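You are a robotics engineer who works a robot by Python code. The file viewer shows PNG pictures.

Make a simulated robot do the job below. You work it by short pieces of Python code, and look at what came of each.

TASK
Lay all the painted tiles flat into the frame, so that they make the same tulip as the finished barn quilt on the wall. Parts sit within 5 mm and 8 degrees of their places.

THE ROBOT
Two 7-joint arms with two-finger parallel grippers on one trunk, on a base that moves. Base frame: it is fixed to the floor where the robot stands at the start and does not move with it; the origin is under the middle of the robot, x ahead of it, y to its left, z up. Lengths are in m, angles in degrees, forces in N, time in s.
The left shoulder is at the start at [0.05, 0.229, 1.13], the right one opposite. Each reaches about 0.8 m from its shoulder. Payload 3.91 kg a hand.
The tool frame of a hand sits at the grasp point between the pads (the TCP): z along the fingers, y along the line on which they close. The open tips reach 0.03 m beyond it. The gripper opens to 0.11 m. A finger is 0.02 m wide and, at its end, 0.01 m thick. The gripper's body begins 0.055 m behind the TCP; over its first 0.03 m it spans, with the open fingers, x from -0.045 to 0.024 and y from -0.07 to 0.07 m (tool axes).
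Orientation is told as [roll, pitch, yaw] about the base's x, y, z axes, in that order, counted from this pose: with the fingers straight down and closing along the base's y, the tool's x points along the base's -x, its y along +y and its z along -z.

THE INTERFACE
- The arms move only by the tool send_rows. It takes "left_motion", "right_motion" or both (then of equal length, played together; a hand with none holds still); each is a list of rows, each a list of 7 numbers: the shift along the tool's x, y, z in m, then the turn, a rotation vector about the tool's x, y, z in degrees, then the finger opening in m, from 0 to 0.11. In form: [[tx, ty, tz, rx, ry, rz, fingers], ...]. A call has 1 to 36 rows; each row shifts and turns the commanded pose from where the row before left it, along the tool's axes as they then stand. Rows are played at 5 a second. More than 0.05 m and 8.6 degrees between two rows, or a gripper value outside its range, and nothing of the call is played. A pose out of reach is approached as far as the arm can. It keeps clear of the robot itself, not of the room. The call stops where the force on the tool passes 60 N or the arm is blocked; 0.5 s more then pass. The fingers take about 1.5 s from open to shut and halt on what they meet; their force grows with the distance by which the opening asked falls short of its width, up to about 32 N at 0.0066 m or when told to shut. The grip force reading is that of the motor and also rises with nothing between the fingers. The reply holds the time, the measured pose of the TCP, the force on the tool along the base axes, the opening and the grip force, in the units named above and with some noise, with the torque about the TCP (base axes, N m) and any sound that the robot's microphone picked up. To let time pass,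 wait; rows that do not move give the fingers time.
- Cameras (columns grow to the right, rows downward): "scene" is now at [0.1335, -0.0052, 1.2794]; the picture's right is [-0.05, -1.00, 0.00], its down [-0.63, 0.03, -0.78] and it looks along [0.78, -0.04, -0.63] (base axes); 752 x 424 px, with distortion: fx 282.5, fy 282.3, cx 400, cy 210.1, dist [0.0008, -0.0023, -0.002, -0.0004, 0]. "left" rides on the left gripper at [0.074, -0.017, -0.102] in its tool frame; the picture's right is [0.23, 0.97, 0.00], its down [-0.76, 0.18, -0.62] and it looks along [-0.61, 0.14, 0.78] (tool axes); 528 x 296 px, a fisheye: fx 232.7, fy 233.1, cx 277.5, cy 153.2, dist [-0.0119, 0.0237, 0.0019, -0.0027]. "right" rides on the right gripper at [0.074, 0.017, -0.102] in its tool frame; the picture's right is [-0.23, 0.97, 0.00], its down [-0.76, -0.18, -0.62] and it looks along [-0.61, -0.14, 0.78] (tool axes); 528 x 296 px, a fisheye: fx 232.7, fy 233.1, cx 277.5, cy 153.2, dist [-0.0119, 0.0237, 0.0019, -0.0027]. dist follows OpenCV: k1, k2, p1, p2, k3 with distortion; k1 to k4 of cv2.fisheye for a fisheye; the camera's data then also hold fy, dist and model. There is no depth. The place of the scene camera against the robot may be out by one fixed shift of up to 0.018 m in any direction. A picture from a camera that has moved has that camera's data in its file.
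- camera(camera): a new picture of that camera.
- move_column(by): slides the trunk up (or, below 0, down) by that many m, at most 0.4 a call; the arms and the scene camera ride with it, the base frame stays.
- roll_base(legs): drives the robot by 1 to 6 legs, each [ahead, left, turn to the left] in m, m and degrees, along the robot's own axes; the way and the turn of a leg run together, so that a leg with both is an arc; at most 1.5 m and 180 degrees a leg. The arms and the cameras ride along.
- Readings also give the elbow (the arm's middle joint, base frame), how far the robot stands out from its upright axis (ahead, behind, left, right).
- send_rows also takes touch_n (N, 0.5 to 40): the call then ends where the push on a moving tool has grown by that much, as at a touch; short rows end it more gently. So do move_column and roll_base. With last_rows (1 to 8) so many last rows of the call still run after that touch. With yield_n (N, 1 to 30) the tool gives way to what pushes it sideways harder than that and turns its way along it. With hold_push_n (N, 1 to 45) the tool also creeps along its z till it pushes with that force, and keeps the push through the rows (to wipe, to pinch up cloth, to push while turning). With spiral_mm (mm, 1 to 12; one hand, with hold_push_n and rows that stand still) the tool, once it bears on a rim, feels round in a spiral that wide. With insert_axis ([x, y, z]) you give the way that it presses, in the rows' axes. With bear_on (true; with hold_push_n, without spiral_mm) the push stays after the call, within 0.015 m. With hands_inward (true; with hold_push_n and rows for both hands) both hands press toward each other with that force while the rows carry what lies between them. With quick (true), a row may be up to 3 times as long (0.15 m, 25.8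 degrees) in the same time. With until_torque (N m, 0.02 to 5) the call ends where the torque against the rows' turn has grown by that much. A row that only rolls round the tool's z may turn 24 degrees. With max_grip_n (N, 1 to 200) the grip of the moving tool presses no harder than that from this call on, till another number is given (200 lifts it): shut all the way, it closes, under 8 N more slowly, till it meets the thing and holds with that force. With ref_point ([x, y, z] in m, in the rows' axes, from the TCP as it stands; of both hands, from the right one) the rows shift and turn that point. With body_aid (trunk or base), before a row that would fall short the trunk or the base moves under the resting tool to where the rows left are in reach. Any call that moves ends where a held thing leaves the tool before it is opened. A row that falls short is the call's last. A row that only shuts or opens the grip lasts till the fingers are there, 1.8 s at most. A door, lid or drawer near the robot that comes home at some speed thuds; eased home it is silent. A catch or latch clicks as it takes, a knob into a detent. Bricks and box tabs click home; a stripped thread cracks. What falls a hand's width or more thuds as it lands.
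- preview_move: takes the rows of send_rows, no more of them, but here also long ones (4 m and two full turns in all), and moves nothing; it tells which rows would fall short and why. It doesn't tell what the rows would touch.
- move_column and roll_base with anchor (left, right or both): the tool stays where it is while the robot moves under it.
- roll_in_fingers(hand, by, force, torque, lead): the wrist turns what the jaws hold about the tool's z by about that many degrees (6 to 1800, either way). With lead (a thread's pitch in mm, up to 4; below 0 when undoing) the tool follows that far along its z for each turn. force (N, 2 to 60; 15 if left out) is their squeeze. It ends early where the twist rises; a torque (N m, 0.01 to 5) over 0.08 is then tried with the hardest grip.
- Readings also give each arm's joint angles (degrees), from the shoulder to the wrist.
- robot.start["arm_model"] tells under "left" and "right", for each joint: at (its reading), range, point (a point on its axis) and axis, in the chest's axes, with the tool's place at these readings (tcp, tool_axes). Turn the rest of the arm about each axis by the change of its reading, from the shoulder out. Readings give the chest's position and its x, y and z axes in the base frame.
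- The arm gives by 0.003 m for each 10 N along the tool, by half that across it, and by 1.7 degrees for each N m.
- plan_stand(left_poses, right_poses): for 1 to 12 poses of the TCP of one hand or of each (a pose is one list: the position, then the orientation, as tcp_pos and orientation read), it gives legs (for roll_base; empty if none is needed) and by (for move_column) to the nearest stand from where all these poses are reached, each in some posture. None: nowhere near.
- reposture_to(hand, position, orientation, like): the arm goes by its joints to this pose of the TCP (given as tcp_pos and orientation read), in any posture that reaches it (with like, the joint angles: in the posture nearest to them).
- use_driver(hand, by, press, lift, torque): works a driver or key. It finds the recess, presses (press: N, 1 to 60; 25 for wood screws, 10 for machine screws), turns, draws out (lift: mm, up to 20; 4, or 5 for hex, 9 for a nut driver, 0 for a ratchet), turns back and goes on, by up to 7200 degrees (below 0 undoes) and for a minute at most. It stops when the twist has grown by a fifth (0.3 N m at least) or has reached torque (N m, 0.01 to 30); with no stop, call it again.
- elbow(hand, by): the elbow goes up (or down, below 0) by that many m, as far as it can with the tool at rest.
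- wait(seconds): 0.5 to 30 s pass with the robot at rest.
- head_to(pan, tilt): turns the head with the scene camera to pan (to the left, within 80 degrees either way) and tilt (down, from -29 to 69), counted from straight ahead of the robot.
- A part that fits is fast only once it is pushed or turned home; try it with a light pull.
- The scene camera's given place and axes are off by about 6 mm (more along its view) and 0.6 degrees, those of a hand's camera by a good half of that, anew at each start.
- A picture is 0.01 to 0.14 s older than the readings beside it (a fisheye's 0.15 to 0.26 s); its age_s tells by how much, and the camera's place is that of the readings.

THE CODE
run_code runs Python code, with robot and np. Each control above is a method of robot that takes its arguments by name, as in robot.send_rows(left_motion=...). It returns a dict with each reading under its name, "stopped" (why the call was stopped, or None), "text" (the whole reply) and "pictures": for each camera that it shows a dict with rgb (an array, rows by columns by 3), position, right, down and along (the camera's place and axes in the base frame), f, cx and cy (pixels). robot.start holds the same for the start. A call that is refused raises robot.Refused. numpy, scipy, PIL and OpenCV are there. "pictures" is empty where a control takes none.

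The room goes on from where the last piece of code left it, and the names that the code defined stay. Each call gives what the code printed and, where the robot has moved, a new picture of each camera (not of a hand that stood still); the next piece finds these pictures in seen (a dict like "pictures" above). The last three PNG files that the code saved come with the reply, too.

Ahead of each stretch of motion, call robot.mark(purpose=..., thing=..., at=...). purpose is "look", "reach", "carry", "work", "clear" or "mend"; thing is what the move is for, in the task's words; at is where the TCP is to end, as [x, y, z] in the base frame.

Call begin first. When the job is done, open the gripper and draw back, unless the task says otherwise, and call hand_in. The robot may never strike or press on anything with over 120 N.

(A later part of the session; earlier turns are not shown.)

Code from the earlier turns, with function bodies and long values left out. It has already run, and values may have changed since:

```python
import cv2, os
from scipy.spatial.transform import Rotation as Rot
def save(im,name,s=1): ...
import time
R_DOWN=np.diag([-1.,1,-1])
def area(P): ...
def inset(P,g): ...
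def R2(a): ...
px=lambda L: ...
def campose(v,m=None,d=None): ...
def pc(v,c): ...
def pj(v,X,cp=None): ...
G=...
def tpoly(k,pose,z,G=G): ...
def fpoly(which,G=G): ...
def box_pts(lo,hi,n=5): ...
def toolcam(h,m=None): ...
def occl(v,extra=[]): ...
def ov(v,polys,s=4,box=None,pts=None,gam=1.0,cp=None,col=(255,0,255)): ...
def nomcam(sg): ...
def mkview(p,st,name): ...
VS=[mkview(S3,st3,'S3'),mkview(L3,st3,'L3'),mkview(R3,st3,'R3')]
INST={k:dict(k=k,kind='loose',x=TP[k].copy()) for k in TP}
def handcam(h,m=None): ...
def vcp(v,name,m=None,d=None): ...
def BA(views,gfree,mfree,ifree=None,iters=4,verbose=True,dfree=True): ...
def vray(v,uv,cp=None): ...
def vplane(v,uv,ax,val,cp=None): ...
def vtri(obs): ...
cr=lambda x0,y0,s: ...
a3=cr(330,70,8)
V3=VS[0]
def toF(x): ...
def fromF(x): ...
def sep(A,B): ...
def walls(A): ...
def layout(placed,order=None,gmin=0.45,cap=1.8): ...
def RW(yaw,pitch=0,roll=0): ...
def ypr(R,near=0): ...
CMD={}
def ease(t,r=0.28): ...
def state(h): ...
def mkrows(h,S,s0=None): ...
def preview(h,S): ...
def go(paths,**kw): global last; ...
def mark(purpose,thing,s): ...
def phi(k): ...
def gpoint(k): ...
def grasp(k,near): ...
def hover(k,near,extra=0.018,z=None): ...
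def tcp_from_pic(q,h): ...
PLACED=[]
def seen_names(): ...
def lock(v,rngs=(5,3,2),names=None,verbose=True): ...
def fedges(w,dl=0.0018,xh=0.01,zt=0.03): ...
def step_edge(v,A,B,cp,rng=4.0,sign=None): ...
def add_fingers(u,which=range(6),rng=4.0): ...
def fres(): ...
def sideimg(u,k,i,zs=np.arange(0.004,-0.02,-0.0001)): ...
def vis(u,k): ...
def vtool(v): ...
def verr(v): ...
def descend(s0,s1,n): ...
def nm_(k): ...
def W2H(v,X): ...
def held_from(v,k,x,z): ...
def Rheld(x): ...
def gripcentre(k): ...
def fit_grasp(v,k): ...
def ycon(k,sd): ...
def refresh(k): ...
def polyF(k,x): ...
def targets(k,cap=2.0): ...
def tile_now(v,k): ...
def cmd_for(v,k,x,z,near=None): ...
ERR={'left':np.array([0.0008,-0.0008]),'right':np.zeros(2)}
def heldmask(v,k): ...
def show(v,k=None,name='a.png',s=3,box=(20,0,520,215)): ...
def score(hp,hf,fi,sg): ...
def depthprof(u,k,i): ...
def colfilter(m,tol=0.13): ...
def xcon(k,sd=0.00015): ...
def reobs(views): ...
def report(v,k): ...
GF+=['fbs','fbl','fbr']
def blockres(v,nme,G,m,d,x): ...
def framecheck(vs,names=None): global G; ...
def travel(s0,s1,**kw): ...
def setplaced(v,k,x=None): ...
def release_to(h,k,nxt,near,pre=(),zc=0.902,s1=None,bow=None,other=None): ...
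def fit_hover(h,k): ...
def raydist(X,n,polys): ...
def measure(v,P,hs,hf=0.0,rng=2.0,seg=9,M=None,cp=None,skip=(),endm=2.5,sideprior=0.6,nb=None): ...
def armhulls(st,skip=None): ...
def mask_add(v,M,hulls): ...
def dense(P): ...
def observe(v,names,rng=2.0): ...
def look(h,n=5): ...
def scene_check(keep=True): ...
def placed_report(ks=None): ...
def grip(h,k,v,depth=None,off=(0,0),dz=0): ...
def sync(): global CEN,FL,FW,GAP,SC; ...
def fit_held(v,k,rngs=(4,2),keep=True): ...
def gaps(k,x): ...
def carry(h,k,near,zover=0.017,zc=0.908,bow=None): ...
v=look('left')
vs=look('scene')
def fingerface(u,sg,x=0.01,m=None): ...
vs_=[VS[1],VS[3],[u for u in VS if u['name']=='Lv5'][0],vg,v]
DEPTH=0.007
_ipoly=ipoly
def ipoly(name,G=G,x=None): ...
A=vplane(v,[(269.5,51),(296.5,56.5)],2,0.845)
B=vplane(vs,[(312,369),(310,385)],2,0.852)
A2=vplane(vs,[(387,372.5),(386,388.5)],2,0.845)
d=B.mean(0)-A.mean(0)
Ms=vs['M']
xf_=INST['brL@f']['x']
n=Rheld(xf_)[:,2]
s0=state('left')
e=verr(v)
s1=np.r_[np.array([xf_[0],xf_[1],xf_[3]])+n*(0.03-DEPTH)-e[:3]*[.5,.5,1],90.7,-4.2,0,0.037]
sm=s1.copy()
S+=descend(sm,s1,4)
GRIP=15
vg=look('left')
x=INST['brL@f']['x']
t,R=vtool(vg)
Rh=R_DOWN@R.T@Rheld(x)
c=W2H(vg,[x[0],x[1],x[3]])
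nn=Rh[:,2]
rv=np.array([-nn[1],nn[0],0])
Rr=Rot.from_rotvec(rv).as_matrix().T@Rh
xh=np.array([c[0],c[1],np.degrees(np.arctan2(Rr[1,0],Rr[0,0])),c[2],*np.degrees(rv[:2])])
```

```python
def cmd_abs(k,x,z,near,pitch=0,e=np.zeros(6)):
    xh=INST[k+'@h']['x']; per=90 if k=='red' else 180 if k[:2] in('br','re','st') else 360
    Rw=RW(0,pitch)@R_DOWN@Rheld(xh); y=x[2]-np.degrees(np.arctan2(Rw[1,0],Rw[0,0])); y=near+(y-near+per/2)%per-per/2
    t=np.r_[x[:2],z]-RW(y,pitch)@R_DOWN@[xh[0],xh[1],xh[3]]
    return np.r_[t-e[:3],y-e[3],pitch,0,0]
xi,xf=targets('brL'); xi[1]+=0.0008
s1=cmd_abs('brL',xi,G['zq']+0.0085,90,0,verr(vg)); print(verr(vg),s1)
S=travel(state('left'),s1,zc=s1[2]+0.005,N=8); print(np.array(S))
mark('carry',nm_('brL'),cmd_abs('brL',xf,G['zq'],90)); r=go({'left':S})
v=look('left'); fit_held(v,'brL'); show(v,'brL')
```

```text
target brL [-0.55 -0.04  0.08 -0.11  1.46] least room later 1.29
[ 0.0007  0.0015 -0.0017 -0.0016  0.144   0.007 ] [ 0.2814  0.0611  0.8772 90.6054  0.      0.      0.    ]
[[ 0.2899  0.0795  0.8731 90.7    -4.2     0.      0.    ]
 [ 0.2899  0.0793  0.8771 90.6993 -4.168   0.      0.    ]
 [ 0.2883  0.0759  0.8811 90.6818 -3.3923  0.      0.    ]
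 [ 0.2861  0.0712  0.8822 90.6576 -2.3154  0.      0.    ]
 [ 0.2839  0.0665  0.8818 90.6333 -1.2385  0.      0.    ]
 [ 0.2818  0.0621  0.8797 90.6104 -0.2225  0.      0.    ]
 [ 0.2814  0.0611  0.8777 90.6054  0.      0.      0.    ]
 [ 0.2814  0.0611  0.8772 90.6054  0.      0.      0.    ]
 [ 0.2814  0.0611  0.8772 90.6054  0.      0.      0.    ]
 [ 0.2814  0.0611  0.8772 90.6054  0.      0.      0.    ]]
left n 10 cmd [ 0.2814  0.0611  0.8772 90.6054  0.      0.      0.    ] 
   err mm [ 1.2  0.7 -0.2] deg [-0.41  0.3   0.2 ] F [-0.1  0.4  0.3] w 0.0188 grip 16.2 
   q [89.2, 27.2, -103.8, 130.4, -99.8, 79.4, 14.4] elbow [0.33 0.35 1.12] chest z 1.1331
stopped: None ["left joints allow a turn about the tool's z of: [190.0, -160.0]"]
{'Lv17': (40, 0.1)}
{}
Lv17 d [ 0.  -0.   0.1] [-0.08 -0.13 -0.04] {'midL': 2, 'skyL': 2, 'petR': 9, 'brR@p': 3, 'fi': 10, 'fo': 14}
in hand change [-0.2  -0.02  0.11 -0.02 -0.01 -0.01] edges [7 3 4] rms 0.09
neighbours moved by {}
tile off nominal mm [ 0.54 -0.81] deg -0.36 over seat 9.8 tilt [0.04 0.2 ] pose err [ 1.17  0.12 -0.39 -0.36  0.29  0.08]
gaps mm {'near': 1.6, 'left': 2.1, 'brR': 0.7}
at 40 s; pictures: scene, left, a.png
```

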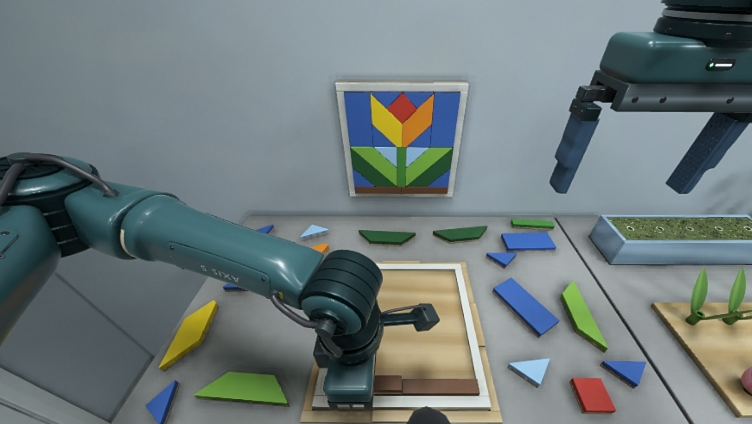

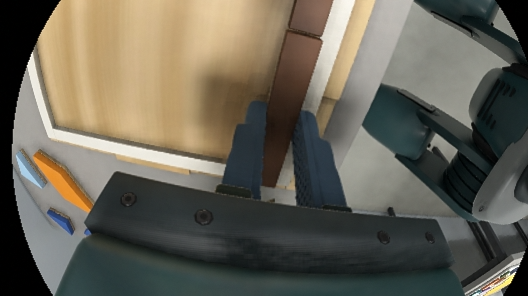

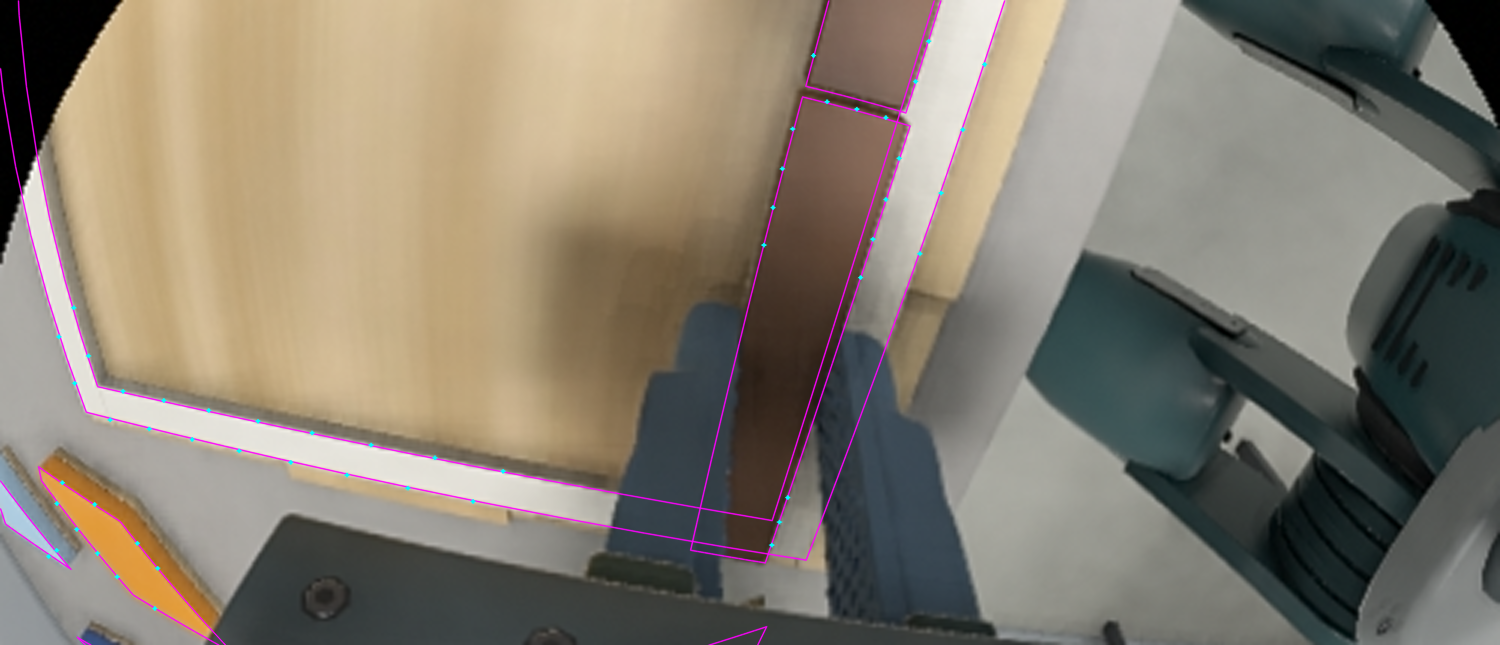

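```python
def zrelease(k,x,s):
    """height over the seat at which the fingertips clear what is under them"""
    xh=INST[k+'@h']['x']; R=RW(*s[3:6]); w=gpoint(k)[1]/2; need=0.0006
    tips=box_pts([-.011,0,.03],[.011,0,.03],2)@R.T; low=tips[:,2].min()+s[2]   # s: pose with the tile on its seat
    for sg in(1,-1):
        Q=(np.array([[-.0115,sg*(w+.0005),.03],[.0115,sg*(w+.0005),.03],[.0115,sg*(w+.022),.03],[-.0115,sg*(w+.022),.03]])@R.T+s[:3])[:,:2]
        Q=(Q-[G['fx'],G['fy']])@R2(G['fa']); Q=Q if area(Q)>0 else Q[::-1]
        if min(g for g,_ in walls(Q))<0: need=max(need,G['zr']+.0008-low)
        for j in PLACED:
            if sep(polyF(j,toF(INST[j+'@p']['x'])),Q)[0]<0.001: need=max(need,G['zq']+.0009-low)
    return need
def lower(h,k,v,xi=None,xf=None,zrel=None,touch=4):
    a,b=targets(k); xi=a if xi is None else xi; xf=b if xf is None else xf
    s0=state(h); T,_=tile_now(v,k); e=verr(v)
    if zrel is None: sf=cmd_for(v,k,xf,G['zq']); sf[:3]+=e[:3]; zrel=zrelease(k,xf,sf)
    sa=cmd_for(v,k,xi,T[2]-0.0004); sb=cmd_for(v,k,xi,G['zq']+zrel); sc=cmd_for(v,k,xf,G['zq']+zrel)
    print('release height',round(zrel*1e3,1),'correction',np.round((sa-s0)[:4]*[1e3,1e3,1e3,1],2))
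    n=max(3,int(np.ceil((sa[2]-sb[2])/0.0022))); S=[(s0+sa)/2,sa]+[sa+(sb-sa)*u for u in np.arange(1,n+1)/n]
    if zrel<0.004: S[-1][:2]=(sb[:2]+sc[:2])/2
    S+=[sc,sc,sc,sc]
    mark('carry',nm_(k),sc); r=go({h:S},touch_n=touch)
    if r['stopped']: CMD[h]['p'][:2]=sa[:2]; CMD[h]['a']=sa[3:6].copy()
    v=look(h); v['xf']=xf; v['zrel']=zrel; fit_held(v,k); show(v,k); return v
xi,xf=targets('brL'); xi[1]-=0.0004; xi[0]+=0.0004
v=lower('left','brL',v,xi=xi)
```

```text
target brL [-0.55 -0.04  0.07 -0.11  1.45] least room later 1.29
target brL [-0.55 -0.04  0.07 -0.11  1.45] least room later 1.29
release height 0.6 correction [-0.09  0.3  -0.4   0.36]
left n 11 cmd [ 0.2803  0.0618  0.868  90.9609  0.      0.      0.    ] 
   err mm [ 1.4  0.7 -0.1] deg [-0.26  0.2   0.1 ] F [ 0.9  0.6 -0.2] w 0.0188 grip 15.7 
   q [88.1, 27.2, -104.8, 130.1, -101.6, 78.9, 14.9] elbow [0.34 0.35 1.12] chest z 1.1331
stopped: None ["left joints allow a turn about the tool's z of: [190.0, -160.0]"]
{'Lv18': (34, 0.08)}
{}
Lv18 d [ 0.  -0.1 -0.4] [-0.03 -0.02 -0.03] {'midL': 3, 'petR': 8, 'brR@p': 3, 'fi': 9, 'fo': 11}
in hand change [-0.17 -0.06  0.15  0.08  0.03  0.06] edges [7 3 4] rms 0.09
neighbours moved by {}
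tile off nominal mm [-0.57  0.43] deg 0.12 over seat 0.0 tilt [0.02 0.2 ] pose err [ 1.14  0.6  -0.95 -0.23  0.29  0.06]
gaps mm {'near': 0.7, 'left': 0.9, 'brR': 2.0}
at 42 s; pictures: scene, left, a.png
```

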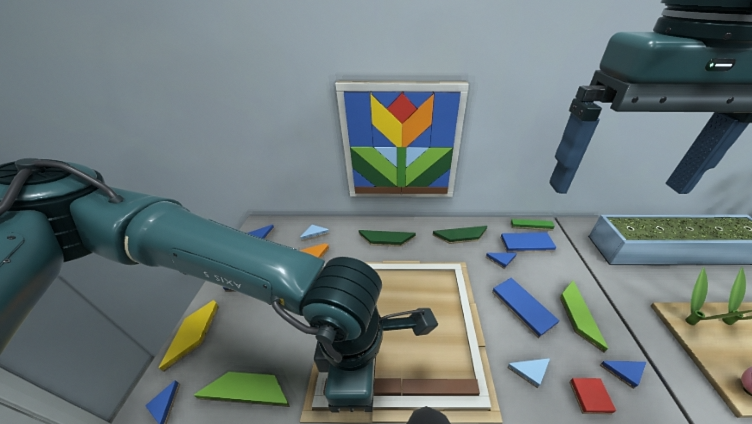

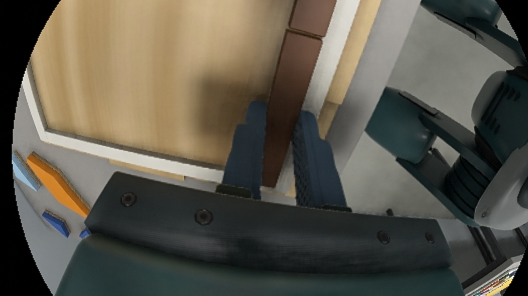

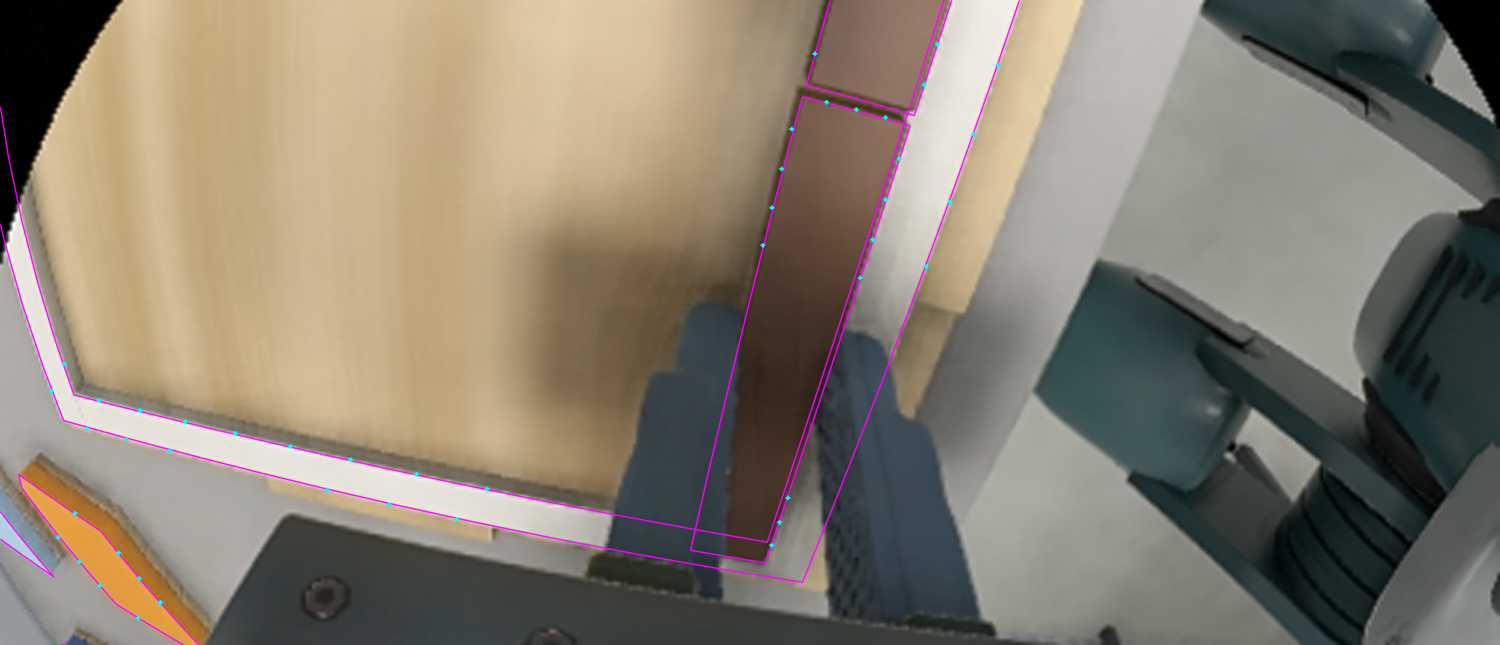

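```python
ERR['left']=np.array([0.0007,0.0])
setplaced(v,'brL')
r=release_to('left','brL','corL',92)
v=fit_hover('left','corL'); show(v); vs=scene_check()
```

```text
19 every row is in reach
left n 1 cmd [ 0.2803  0.0618  0.868  90.9609  0.      0.      0.0271] 
   err mm [ 1.4  0.7 -0. ] deg [-0.26  0.2   0.1 ] F [ 0.5 -0.9  0.3] w 0.0276 grip 0.1 
   q [88.1, 27.2, -104.8, 130.1, -101.6, 78.9, 14.9] elbow [0.34 0.35 1.12] chest z 1.1331
stopped: None ["left joints allow a turn about the tool's z of: [190.0, -160.0]"]
left n 19 cmd [ 0.5378  0.3406  0.885  93.0263  0.      0.      0.0522] 
   err mm [ 0.5 -1.1 -0.8] deg [-0.03  0.3  -0.1 ] F [-0.2 -0.2  0. ] w 0.0526 grip 0.0 
   q [89.0, 49.9, -100.0, 76.1, -87.8, 79.2, -60.9] elbow [0.27 0.45 1.13] chest z 1.136
stopped: None ["left joints allow a turn about the tool's z of: [110.0, -230.0]"]
{'Lv19': (70, 0.2)}
{}
Lv19 d [-1.4 -1.8  0.3] [ 0.22  0.01 -0.48] {'corL': 18, 'midL': 13, 'topL': 12, 'topR': 5, 'petL': 13, 'petR': 5, 'lgL': 4}
tile update [ 0.08 -0.05 -0.71] pose err [ 0.28 -1.76 -1.11 -0.5   0.1  -0.1 ]
scene residuals px {'brR@p': (18, 0.09), 'brL@p': (18, 0.12)}
at 47 s; pictures: scene, left, a.png
```

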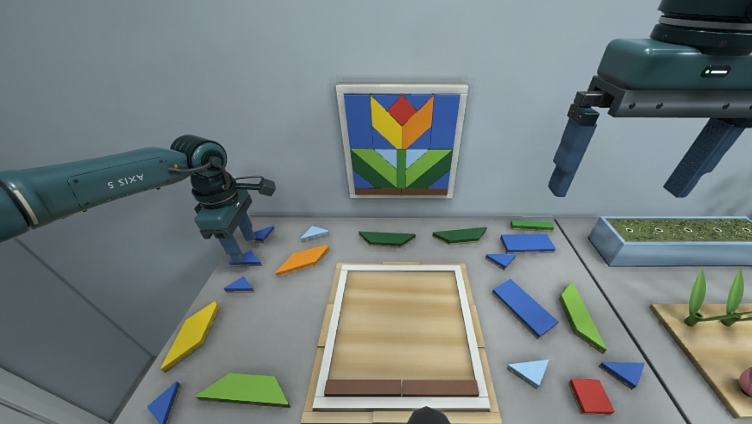

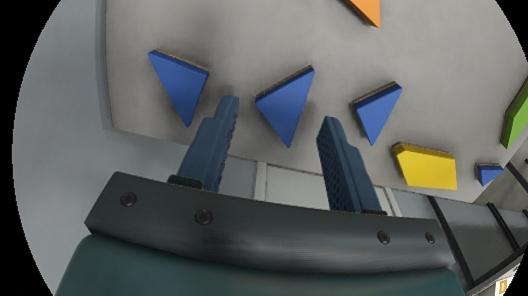

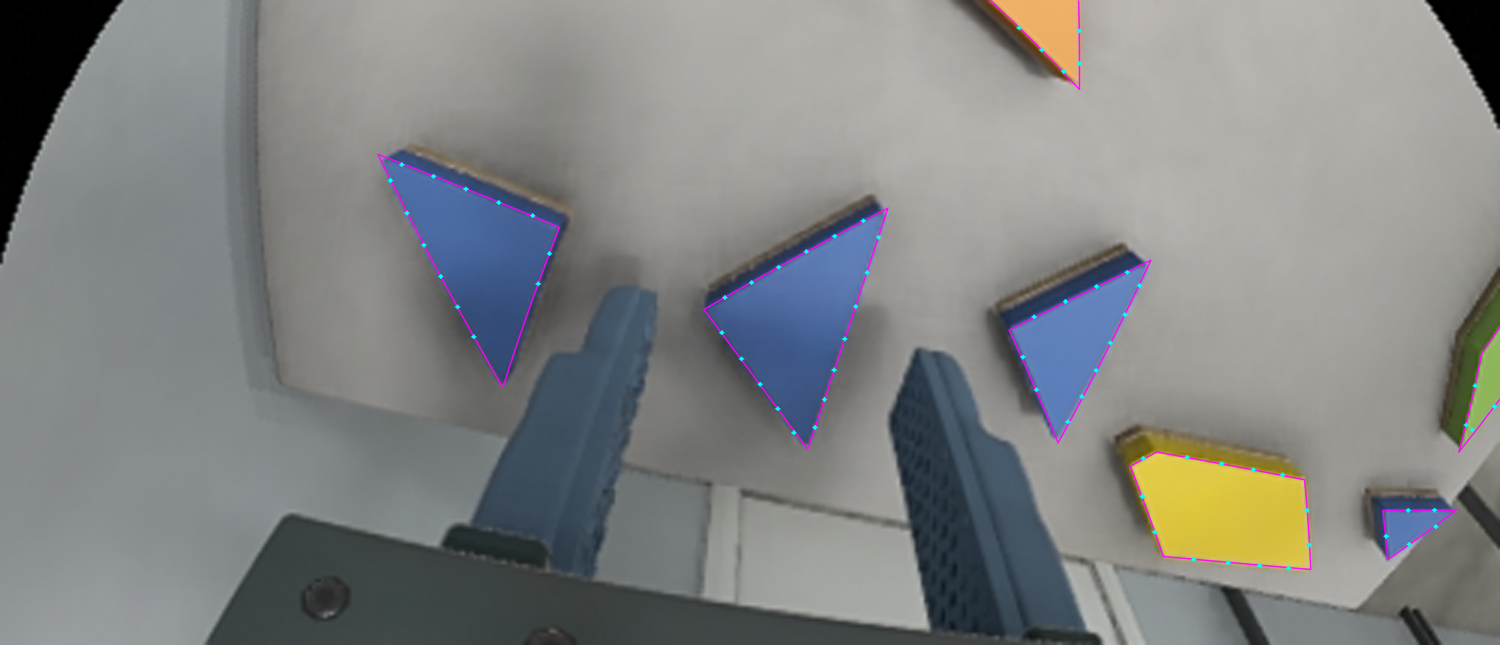

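```python
def globalfit(re=3,verbose=True):
    t0=time.time()
    if re: reobs([u for u in VS[-re:] if 'names' in u])
    sd=BA(VS,GF+['zq'],['left','right','scene'],iters=2,verbose=verbose); sync(); print('fit %.1fs'%(time.time()-t0))
for u in VS:
    u.setdefault('pl',[])
globalfit(); placed_report(); print(np.round(verr(v)*[1e3,1e3,1e3,1,1,1],2))
print('table far edge',vplane(v,[(20+259/3,50/3),(20+281/3,383/3)],2,G['zt']-.015))
r=grip('left','corL',v)
```

```text
{'Lv9': (27, 0.05), 'Lv10': (70, 0.14), 'Sv11': (111, 0.07), 'Lv12': (54, 0.14), 'Lv17': (40, 0.08), 'Lv18': (34, 0.08), 'Lv19': (70, 0.15), 'Sv20': (139, 0.07)}
{'zt': (0.8354, 0.0006), 'g': (0.0005, 0.0), 'sc': (0.997, 0.0018), 'fx': (0.3871, 0.0002), 'fy': (0.0067, 0.0003), 'fa': (0.329, 0.0584), 'fl': (0.2312, 0.0003), 'fw': (0.221, 0.0003), 'rw': (0.0131, 0.0002), 'zr': (0.8365, 0.0006), 'bs': (0.0613, 0.0261), 'bl': (0.0808, 0.0322), 'br': (0.1203, 0.0461), 'dl': (0.0018, 0.0002), 'xh': (0.0098, 0.0001), 'ztip': (0.03, 0.0004), 'fbs': (0.1317, 0.0557), 'fbl': (0.26, 0.0529), 'fbr': (0.1673, 0.1053), 'zq': (0.8448, 0.0006)}
left [-1.1995 -1.1971  3.8811] [-0.2076  0.0204 -0.1366] sd [0.2 0.3 0.6]
right [ 2.9785 -0.0389 -1.1613] [-0.1712  0.0439 -0.2275] sd [0.3 0.4 0.7]
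scene [ -9.185    0.6644 -15.0366] [ 0.5488 -0.0849 -0.4336] sd [0.6 0.7 0.6]
fit 3.6s
   brR off mm [-0.84 -0.66] deg -0.05
   brL off mm [-0.72  0.35] deg 0.07
[ 0.78 -0.76 -0.99 -0.23  0.31 -0.06]
table far edge [[0.6874 0.3005 0.8204]
 [0.687  0.406  0.8204]]
step [  0.5   1.4 -25.6] -0.28 width 0.0342
left n 7 cmd [ 0.5382  0.3421  0.8594 92.7482  0.      0.      0.    ] 
   err mm [ 1.9  0.5 -0.5] deg [-0.15  0.3   0.  ] F [ 0.7  0.6 -0.2] w 0.0337 grip 16.0 
   q [86.1, 49.2, -100.4, 74.4, -88.5, 76.3, -62.1] elbow [0.27 0.45 1.12] chest z 1.136
stopped: None ["left joints allow a turn about the tool's z of: [110.0, -230.0]"]
{'Lv21': (54, 0.15)}
{}
Lv21 d [-0.7 -0.  -1. ] [-0.01 -0.11  0.13] {'midL': 20, 'topL': 14, 'topR': 5, 'petL': 10, 'petR': 5}
shift by grip [0.37 0.12 0.21] edges [6 4 2] rms 0.11
grip centre mm [ -0.56  -0.28 -22.2 ] angle 0.0 tilt [ 0.09 -0.32] pose err [ 0.8   0.04 -1.8  -0.03  0.32 -0.09]
grip centre [ -0.61  -0.27 -22.2 ]
at 50 s; pictures: scene, left, g.png
```

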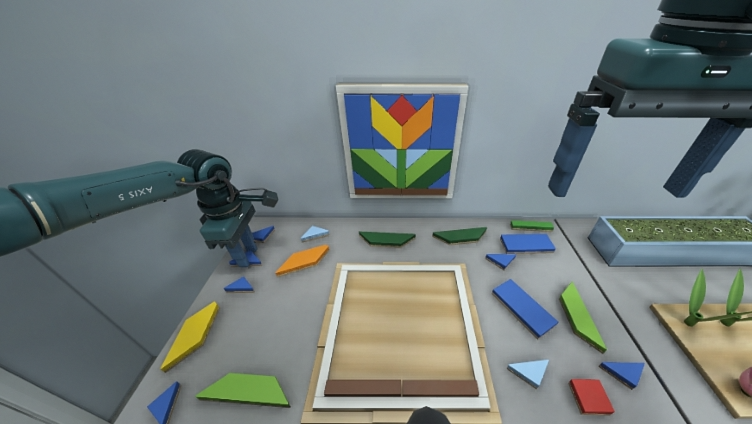

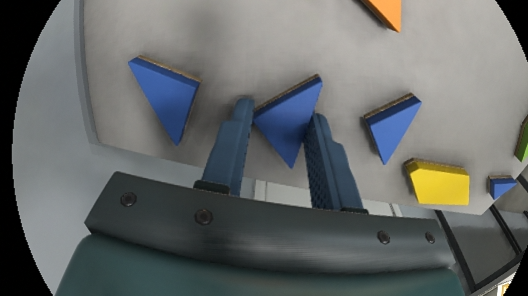

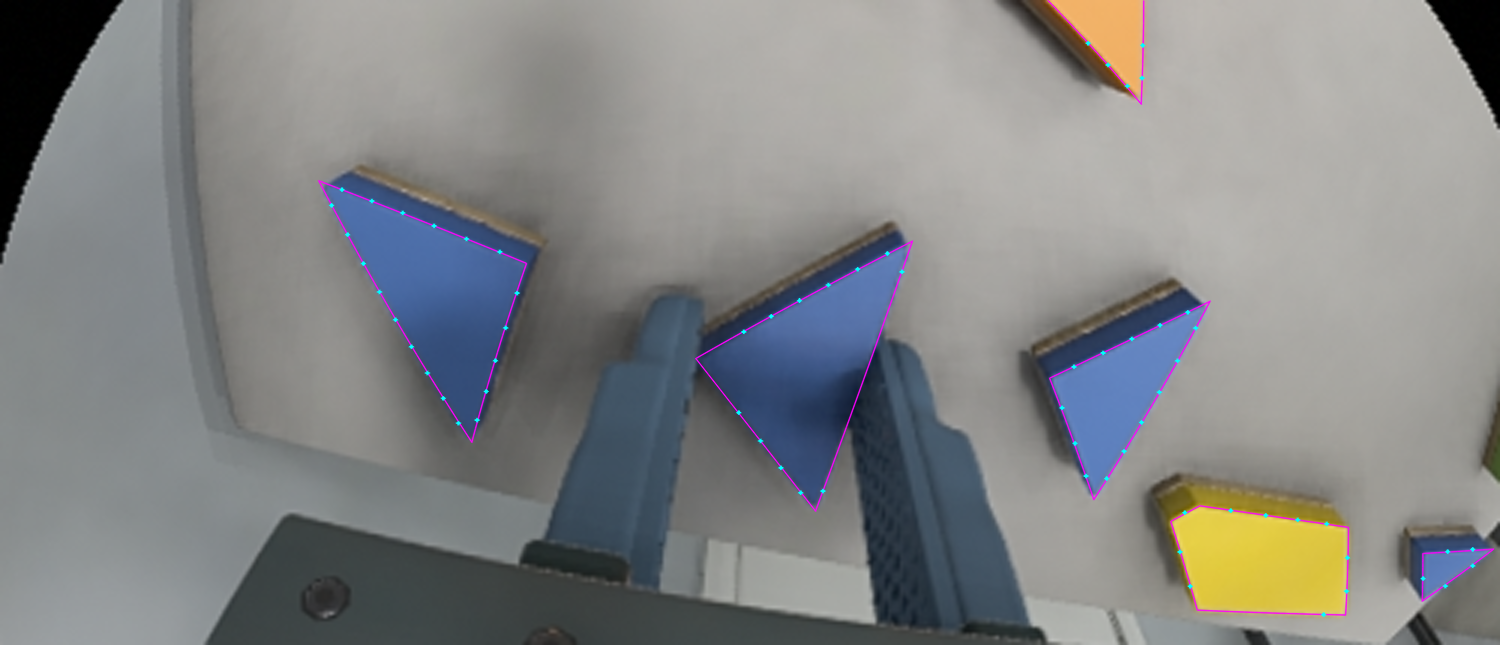

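```python
DEPTH=0.0063; ERR={'left':np.zeros(2),'right':np.zeros(2)}
def resync(h,v,gain=0.6):
    e=verr(v)*gain; CMD[h]['p']=CMD[h]['p']+e[:3]; CMD[h]['a']=CMD[h]['a']+e[3:]; v['cmd']=state(h)
def carry(h,k,near,zover=0.0175,zc=0.908,bow=None,pitch=0,gain=0.6):
    v=INST[k+'@h']['vg']; resync(h,v,gain); xi,xf=targets(k); s1=cmd_abs(k,xi,G['zq']+zover,near,pitch)
    S=travel(state(h),s1,zc=zc,bow=bow); t=preview(h,S); print(len(S),t); assert t=='every row is in reach'
    mark('carry',nm_(k),cmd_abs(k,xf,G['zq'],near,pitch)); r=go({h:S})
    if r['stopped']: return None
    v=look(h); fit_held(v,k); show(v,k); return v
v=carry('left','corL',225,gain=0.8)
```

```text
target corL [-0.17  0.03  0.33 -0.7   2.  ] least room later 1.29
26 every row is in reach
left n 26 cmd [  0.3044   0.1021   0.8845 225.3871   0.       0.       0.    ] 
   err mm [1.4 0.9 0.1] deg [-0.49  0.   -0.2 ] F [ 0.4 -0.3  0. ] w 0.0336 grip 15.5 
   q [88.8, 36.9, -101.5, 130.8, -98.6, 81.5, 139.6] elbow [0.31 0.4  1.12] chest z 1.133
stopped: None ["left joints allow a turn about the tool's z of: [310.0, -30.0]"]
{'Lv22': (55, 0.09)}
{}
Lv22 d [-0.7 -2.2 -0.7] [0.05 0.03 0.12] {'lgL': 11, 'rectR': 3, 'midR': 4, 'rectL': 4, 'brL@p': 4, 'fi': 14, 'fo': 15}
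in hand change [ 0.02  0.01  0.06  0.    0.   -0.  ] edges [0 4 2] rms 0.04
neighbours moved by {}
tile off nominal mm [ 0.15 -2.21] deg -0.38 over seat 16.8 tilt [0.38 0.1 ] pose err [-0.06 -1.56 -0.69 -0.38 -0.02 -0.29]
gaps mm {'left': 3.4, 'brL': 1.5}
at 55 s; pictures: scene, left, a.png
```

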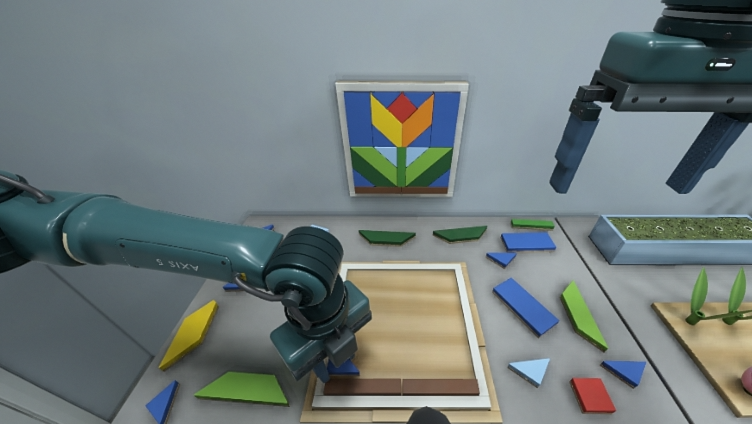

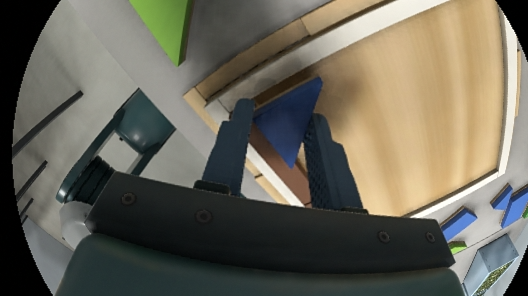

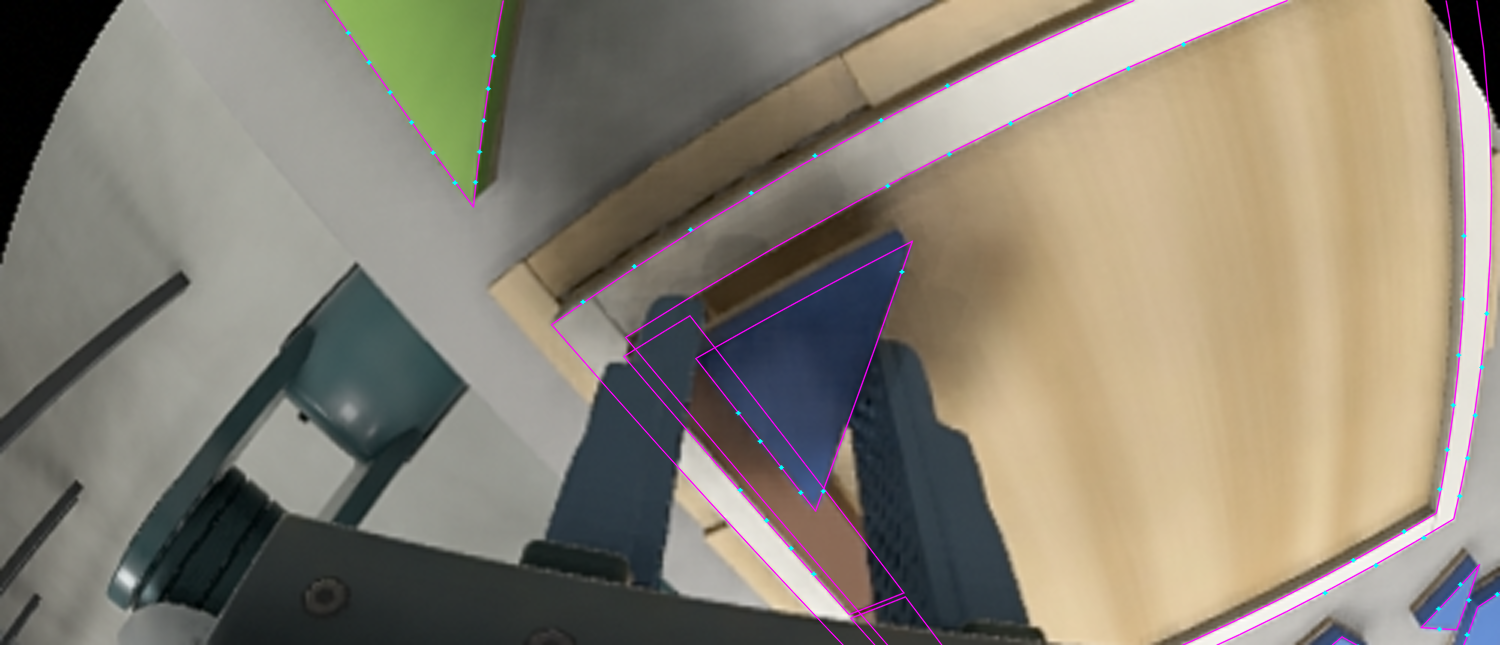

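```python
globalfit(re=0); refresh('corL'); report(v,'corL')
v=lower('left','corL',v)
```

```text
{'Sv11': (111, 0.08), 'Lv12': (54, 0.14), 'Lv17': (40, 0.07), 'Lv18': (34, 0.07), 'Lv19': (70, 0.15), 'Sv20': (139, 0.06), 'Lv21': (66, 0.12), 'Lv22': (55, 0.09)}
{'zt': (0.8351, 0.0006), 'g': (0.0005, 0.0), 'sc': (0.997, 0.0017), 'fx': (0.3871, 0.0002), 'fy': (0.0071, 0.0002), 'fa': (0.3111, 0.0545), 'fl': (0.2311, 0.0003), 'fw': (0.2211, 0.0002), 'rw': (0.0131, 0.0001), 'zr': (0.8361, 0.0005), 'bs': (0.0758, 0.0248), 'bl': (0.0892, 0.0302), 'br': (0.1231, 0.0457), 'dl': (0.0015, 0.0002), 'xh': (0.0098, 0.0001), 'ztip': (0.0299, 0.0004), 'fbs': (0.1204, 0.0508), 'fbl': (0.2645, 0.0451), 'fbr': (0.165, 0.1035), 'zq': (0.8441, 0.0006)}
left [-1.1462 -1.1459  4.6122] [-0.1817 -0.0023 -0.1405] sd [0.1 0.3 0.5]
right [ 2.8803  0.1092 -0.521 ] [-0.1082  0.0713 -0.2134] sd [0.3 0.4 0.6]
scene [ -9.4904   0.5136 -14.8053] [ 0.5037 -0.087  -0.415 ] sd [0.6 0.7 0.6]
fit 3.1s
tile off nominal mm [ 0.1  -2.13] deg -0.37 over seat 17.0 tilt [0.4  0.09] pose err [ 0.16 -0.68 -0.51 -0.39 -0.02 -0.26]
target corL [-0.12  0.06  0.46 -0.6   2.  ] least room later 1.35
release height 8.1 correction [ 0.33  1.51 -0.4   0.37]
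left n 10 cmd [  0.3042   0.1042   0.8756 225.7602   0.       0.       0.    ] 
   err mm [ 0.7 -0.5  0.9] deg [-0.36  0.   -0.2 ] F [ 0.8 -0.2  0.1] w 0.0336 grip 15.2 
   q [87.7, 37.3, -102.4, 130.8, -100.3, 80.9, 140.0] elbow [0.31 0.4  1.12] chest z 1.133
stopped: None ["left joints allow a turn about the tool's z of: [310.0, -30.0]"]
{'Lv23': (50, 0.06)}
{}
Lv23 d [-0.7  0.5 -1.3] [0.   0.02 0.1 ] {'lgL': 12, 'rectR': 2, 'midR': 4, 'rectL': 3, 'brL@p': 4, 'fi': 13, 'fo': 12}
in hand change [ 0.08  0.07 -0.02 -0.03 -0.02  0.01] edges [4 4 2] rms 0.44
neighbours moved by {}
tile off nominal mm [-0.99  0.27] deg 0.13 over seat 8.0 tilt [0.37 0.11] pose err [-0.73 -0.48 -0.6  -0.26 -0.02 -0.23]
gaps mm {'left': 1.0, 'brL': 0.5}
at 57 s; pictures: scene, left, a.png
```

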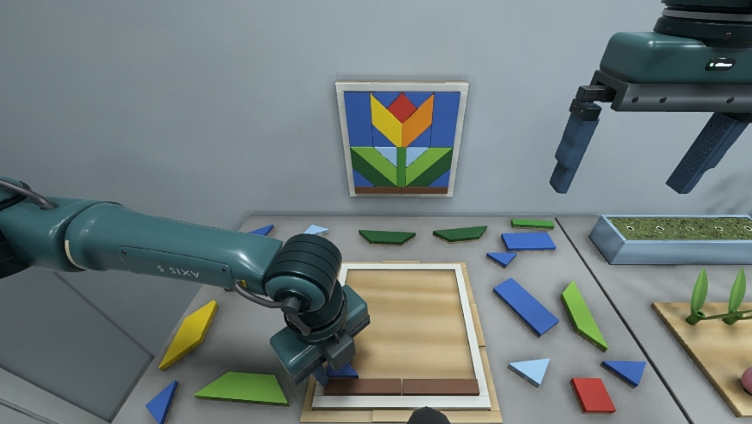

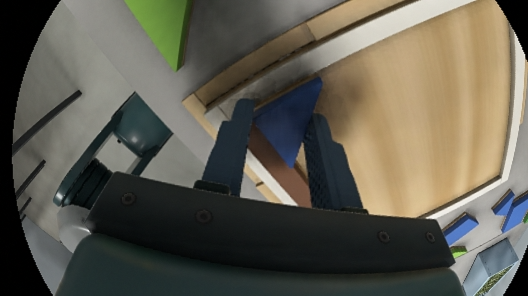

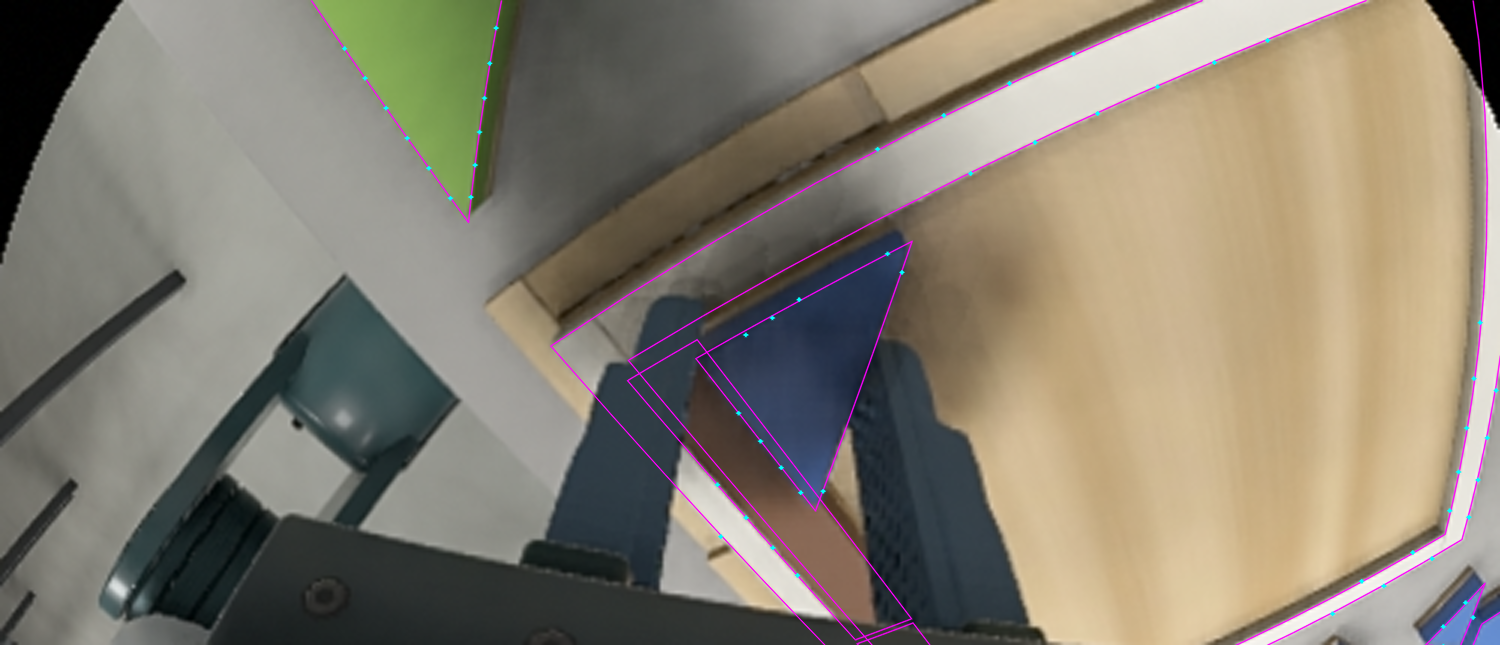

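```python
def handpts(h,w):
    sg=1 if h=='left' else -1; a=np.radians(np.arange(0,360,15)); ring=lambda r,z:np.c_[r*np.cos(a),r*np.sin(a),np.full(len(a),z)]
    return np.r_[box_pts([-.024,-.057,-.115],[.024,.057,-.052],3),box_pts([-.045,-.022,-.105],[-.024,.022,-.07],2),box_pts([.06,-.019*sg-.021,-.135],[.103,-.019*sg+.021,-.093],2),
                 box_pts([-.012,-w/2-.016,-.055],[.012,w/2+.016,0.0],2),box_pts([-.01,-w/2-.011,0],[.01,w/2+.011,0.03],2),ring(.04,-.12),ring(.04,-.16),ring(.048,-.19)]
def wallroom(h,S):
    m=9
    for s in S:
        P=handpts(h,max(s[6],0.05))@RW(*s[3:6]).T+s[:3]; q=(P[:,1]>-.125)&(P[:,1]<.136)&(P[:,2]>.883); qt=(P[:,1]>-.11)&(P[:,1]<.122)&(P[:,2]>.897)
        m=min(m,(np.where(qt,.672,np.where(q,.680,.690))-P[:,0]).min())
    return m
_preview=preview
def preview(h,S):
    m=wallroom(h,S); print('room to the wall mm',round(m*1e3,1)); assert m>0.004
    return _preview(h,S)
setplaced(v,'corL'); resync('left',v,0.5)
r=release_to('left','corL','dgL',266)
v=fit_hover('left','dgL'); show(v); vs=scene_check()
```

```text
room to the wall mm 13.8
17 every row is in reach
left n 1 cmd [  0.3038   0.104    0.8753 225.6279  -0.0088  -0.1137   0.0524] 
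   err mm [ 1.1 -0.3  1.2] deg [-0.23  0.01 -0.09] F [0.1 0.5 0.3] w 0.0526 grip 0.1 
   q [87.7, 37.3, -102.4, 130.8, -100.3, 80.9, 140.0] elbow [0.31 0.4  1.12] chest z 1.133
stopped: None ["left joints allow a turn about the tool's z of: [310.0, -30.0]"]
left n 17 cmd [  0.5998   0.0427   0.885  266.5594   0.       0.       0.0524] 
   err mm [-0.   0.6  2. ] deg [-0.16 -0.1   0.1 ] F [ 1.   0.3 -0.9] w 0.0526 grip 0.0 
   q [86.1, 2.4, -95.2, 42.6, -88.6, 83.4, 126.7] elbow [0.36 0.22 1.11] chest z 1.1321
stopped: None ["left joints allow a turn about the tool's z of: [290.0, -40.0]"]
{'Lv24': (48, 0.23)}
{}
Lv24 d [ 0.8 -1.5 -0.8] [ 0.14  0.11 -0.05] {'dgL': 33, 'brR@p': 2, 'fi': 8, 'fo': 4, 'skyR': 1}
tile update [-0.08 -0.14  0.16] pose err [ 0.13 -0.59 -0.49 -0.22  0.01 -0.06]
scene residuals px {'brR@p': (18, 0.09), 'brL@p': (17, 0.21), 'corL@p': (10, 0.17)}
at 62 s; pictures: scene, left, a.png
```

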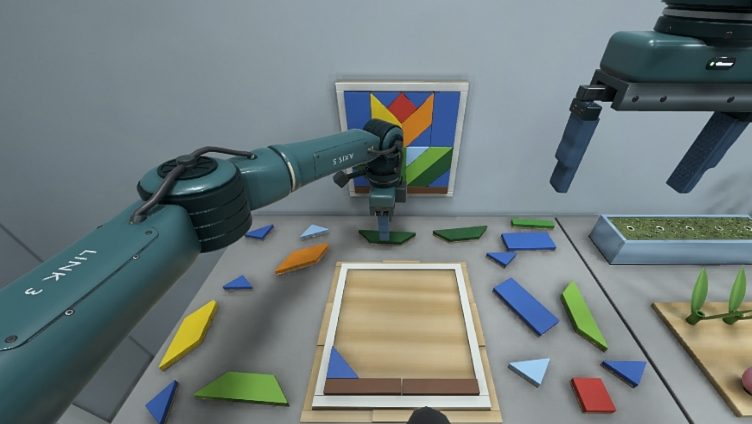

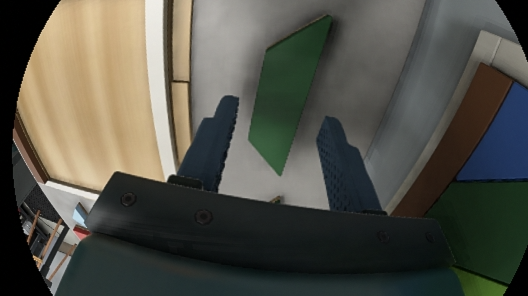

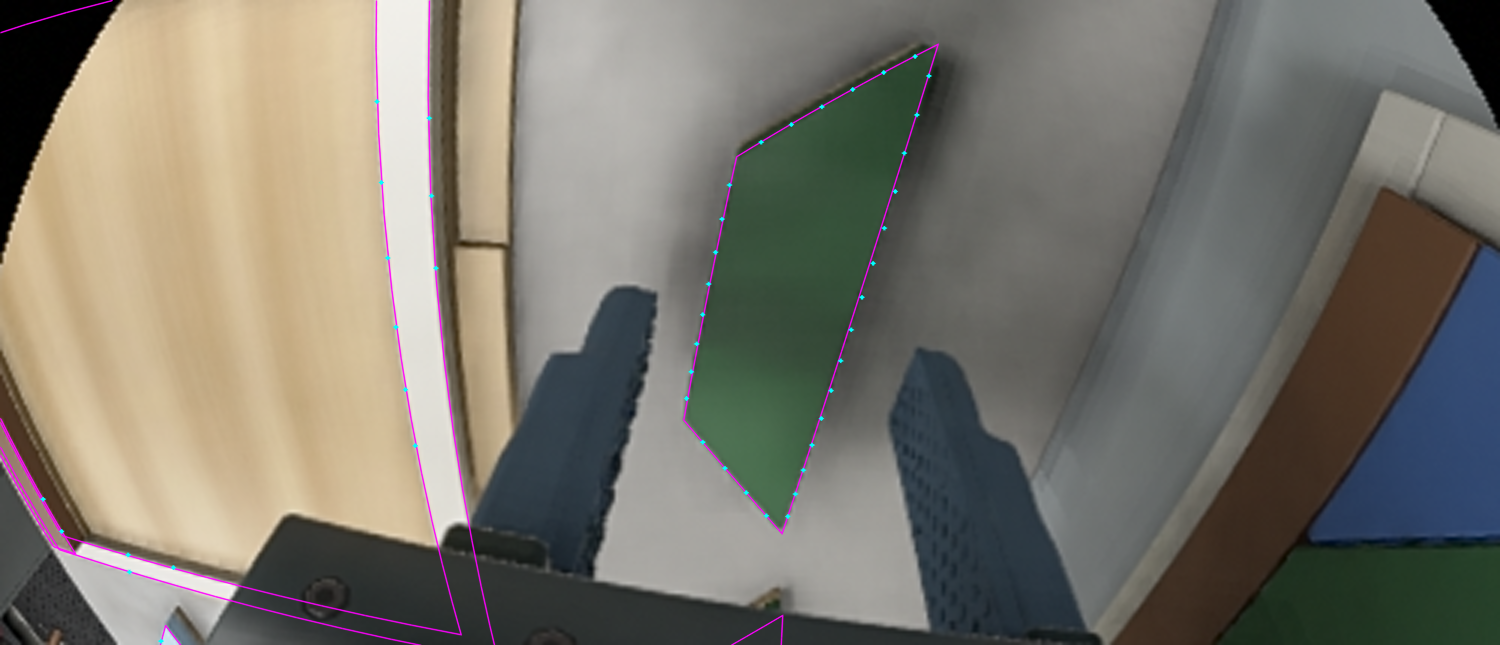

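```python
globalfit(verbose=False); placed_report()
print('quilt',vtri([(v,(20+1382/3,92/3)),(V3,a3(162,1005))]),vtri([(v,(20+1383/3,187/3)),(V3,a3(200,978))]))
r=grip('left','dgL',v)
```

```text
fit 4.1s
   brR off mm [-0.83 -0.88] deg 0.04
   brL off mm [-0.59  0.48] deg 0.16
   corL off mm [-1.13  0.61] deg 0.23
quilt (array([0.684 , 0.1333, 0.8874]), [array([-0. ,  0.1]), array([-0.,  0.])]) (array([0.6729, 0.1184, 0.9054]), [array([-0.2, -0.3]), array([ 0. , -0.1])])
step [ -0.2   0.2 -25.9] 0.43 width 0.0344
left n 7 cmd [  0.5997   0.0429   0.8591 266.9861   0.       0.       0.    ] 
   err mm [ 0.6 -0.1  2. ] deg [-0.19  0.    0.1 ] F [-0.  -0.1  0.1] w 0.0341 grip 15.4 
   q [83.7, 1.5, -96.0, 40.7, -89.5, 81.1, 126.3] elbow [0.36 0.22 1.09] chest z 1.1321
stopped: None ["left joints allow a turn about the tool's z of: [290.0, -40.0]"]
{'Lv26': (16, 0.06)}
{}
Lv26 d [0.5 1.3 0.6] [ 0.13 -0.02  0.03] {'fi': 8, 'fo': 8}
shift by grip [ 1.06  1.25 -0.08] edges [ 8  2  2 11] rms 0.25
grip centre mm [ -0.16   0.05 -24.94] angle -0.09 tilt [-0.13 -0.04] pose err [ 0.89  1.22  1.01 -0.14  0.04  0.13]
grip centre [  0.05   0.03 -24.94]
at 64 s; pictures: scene, left, g.png
```

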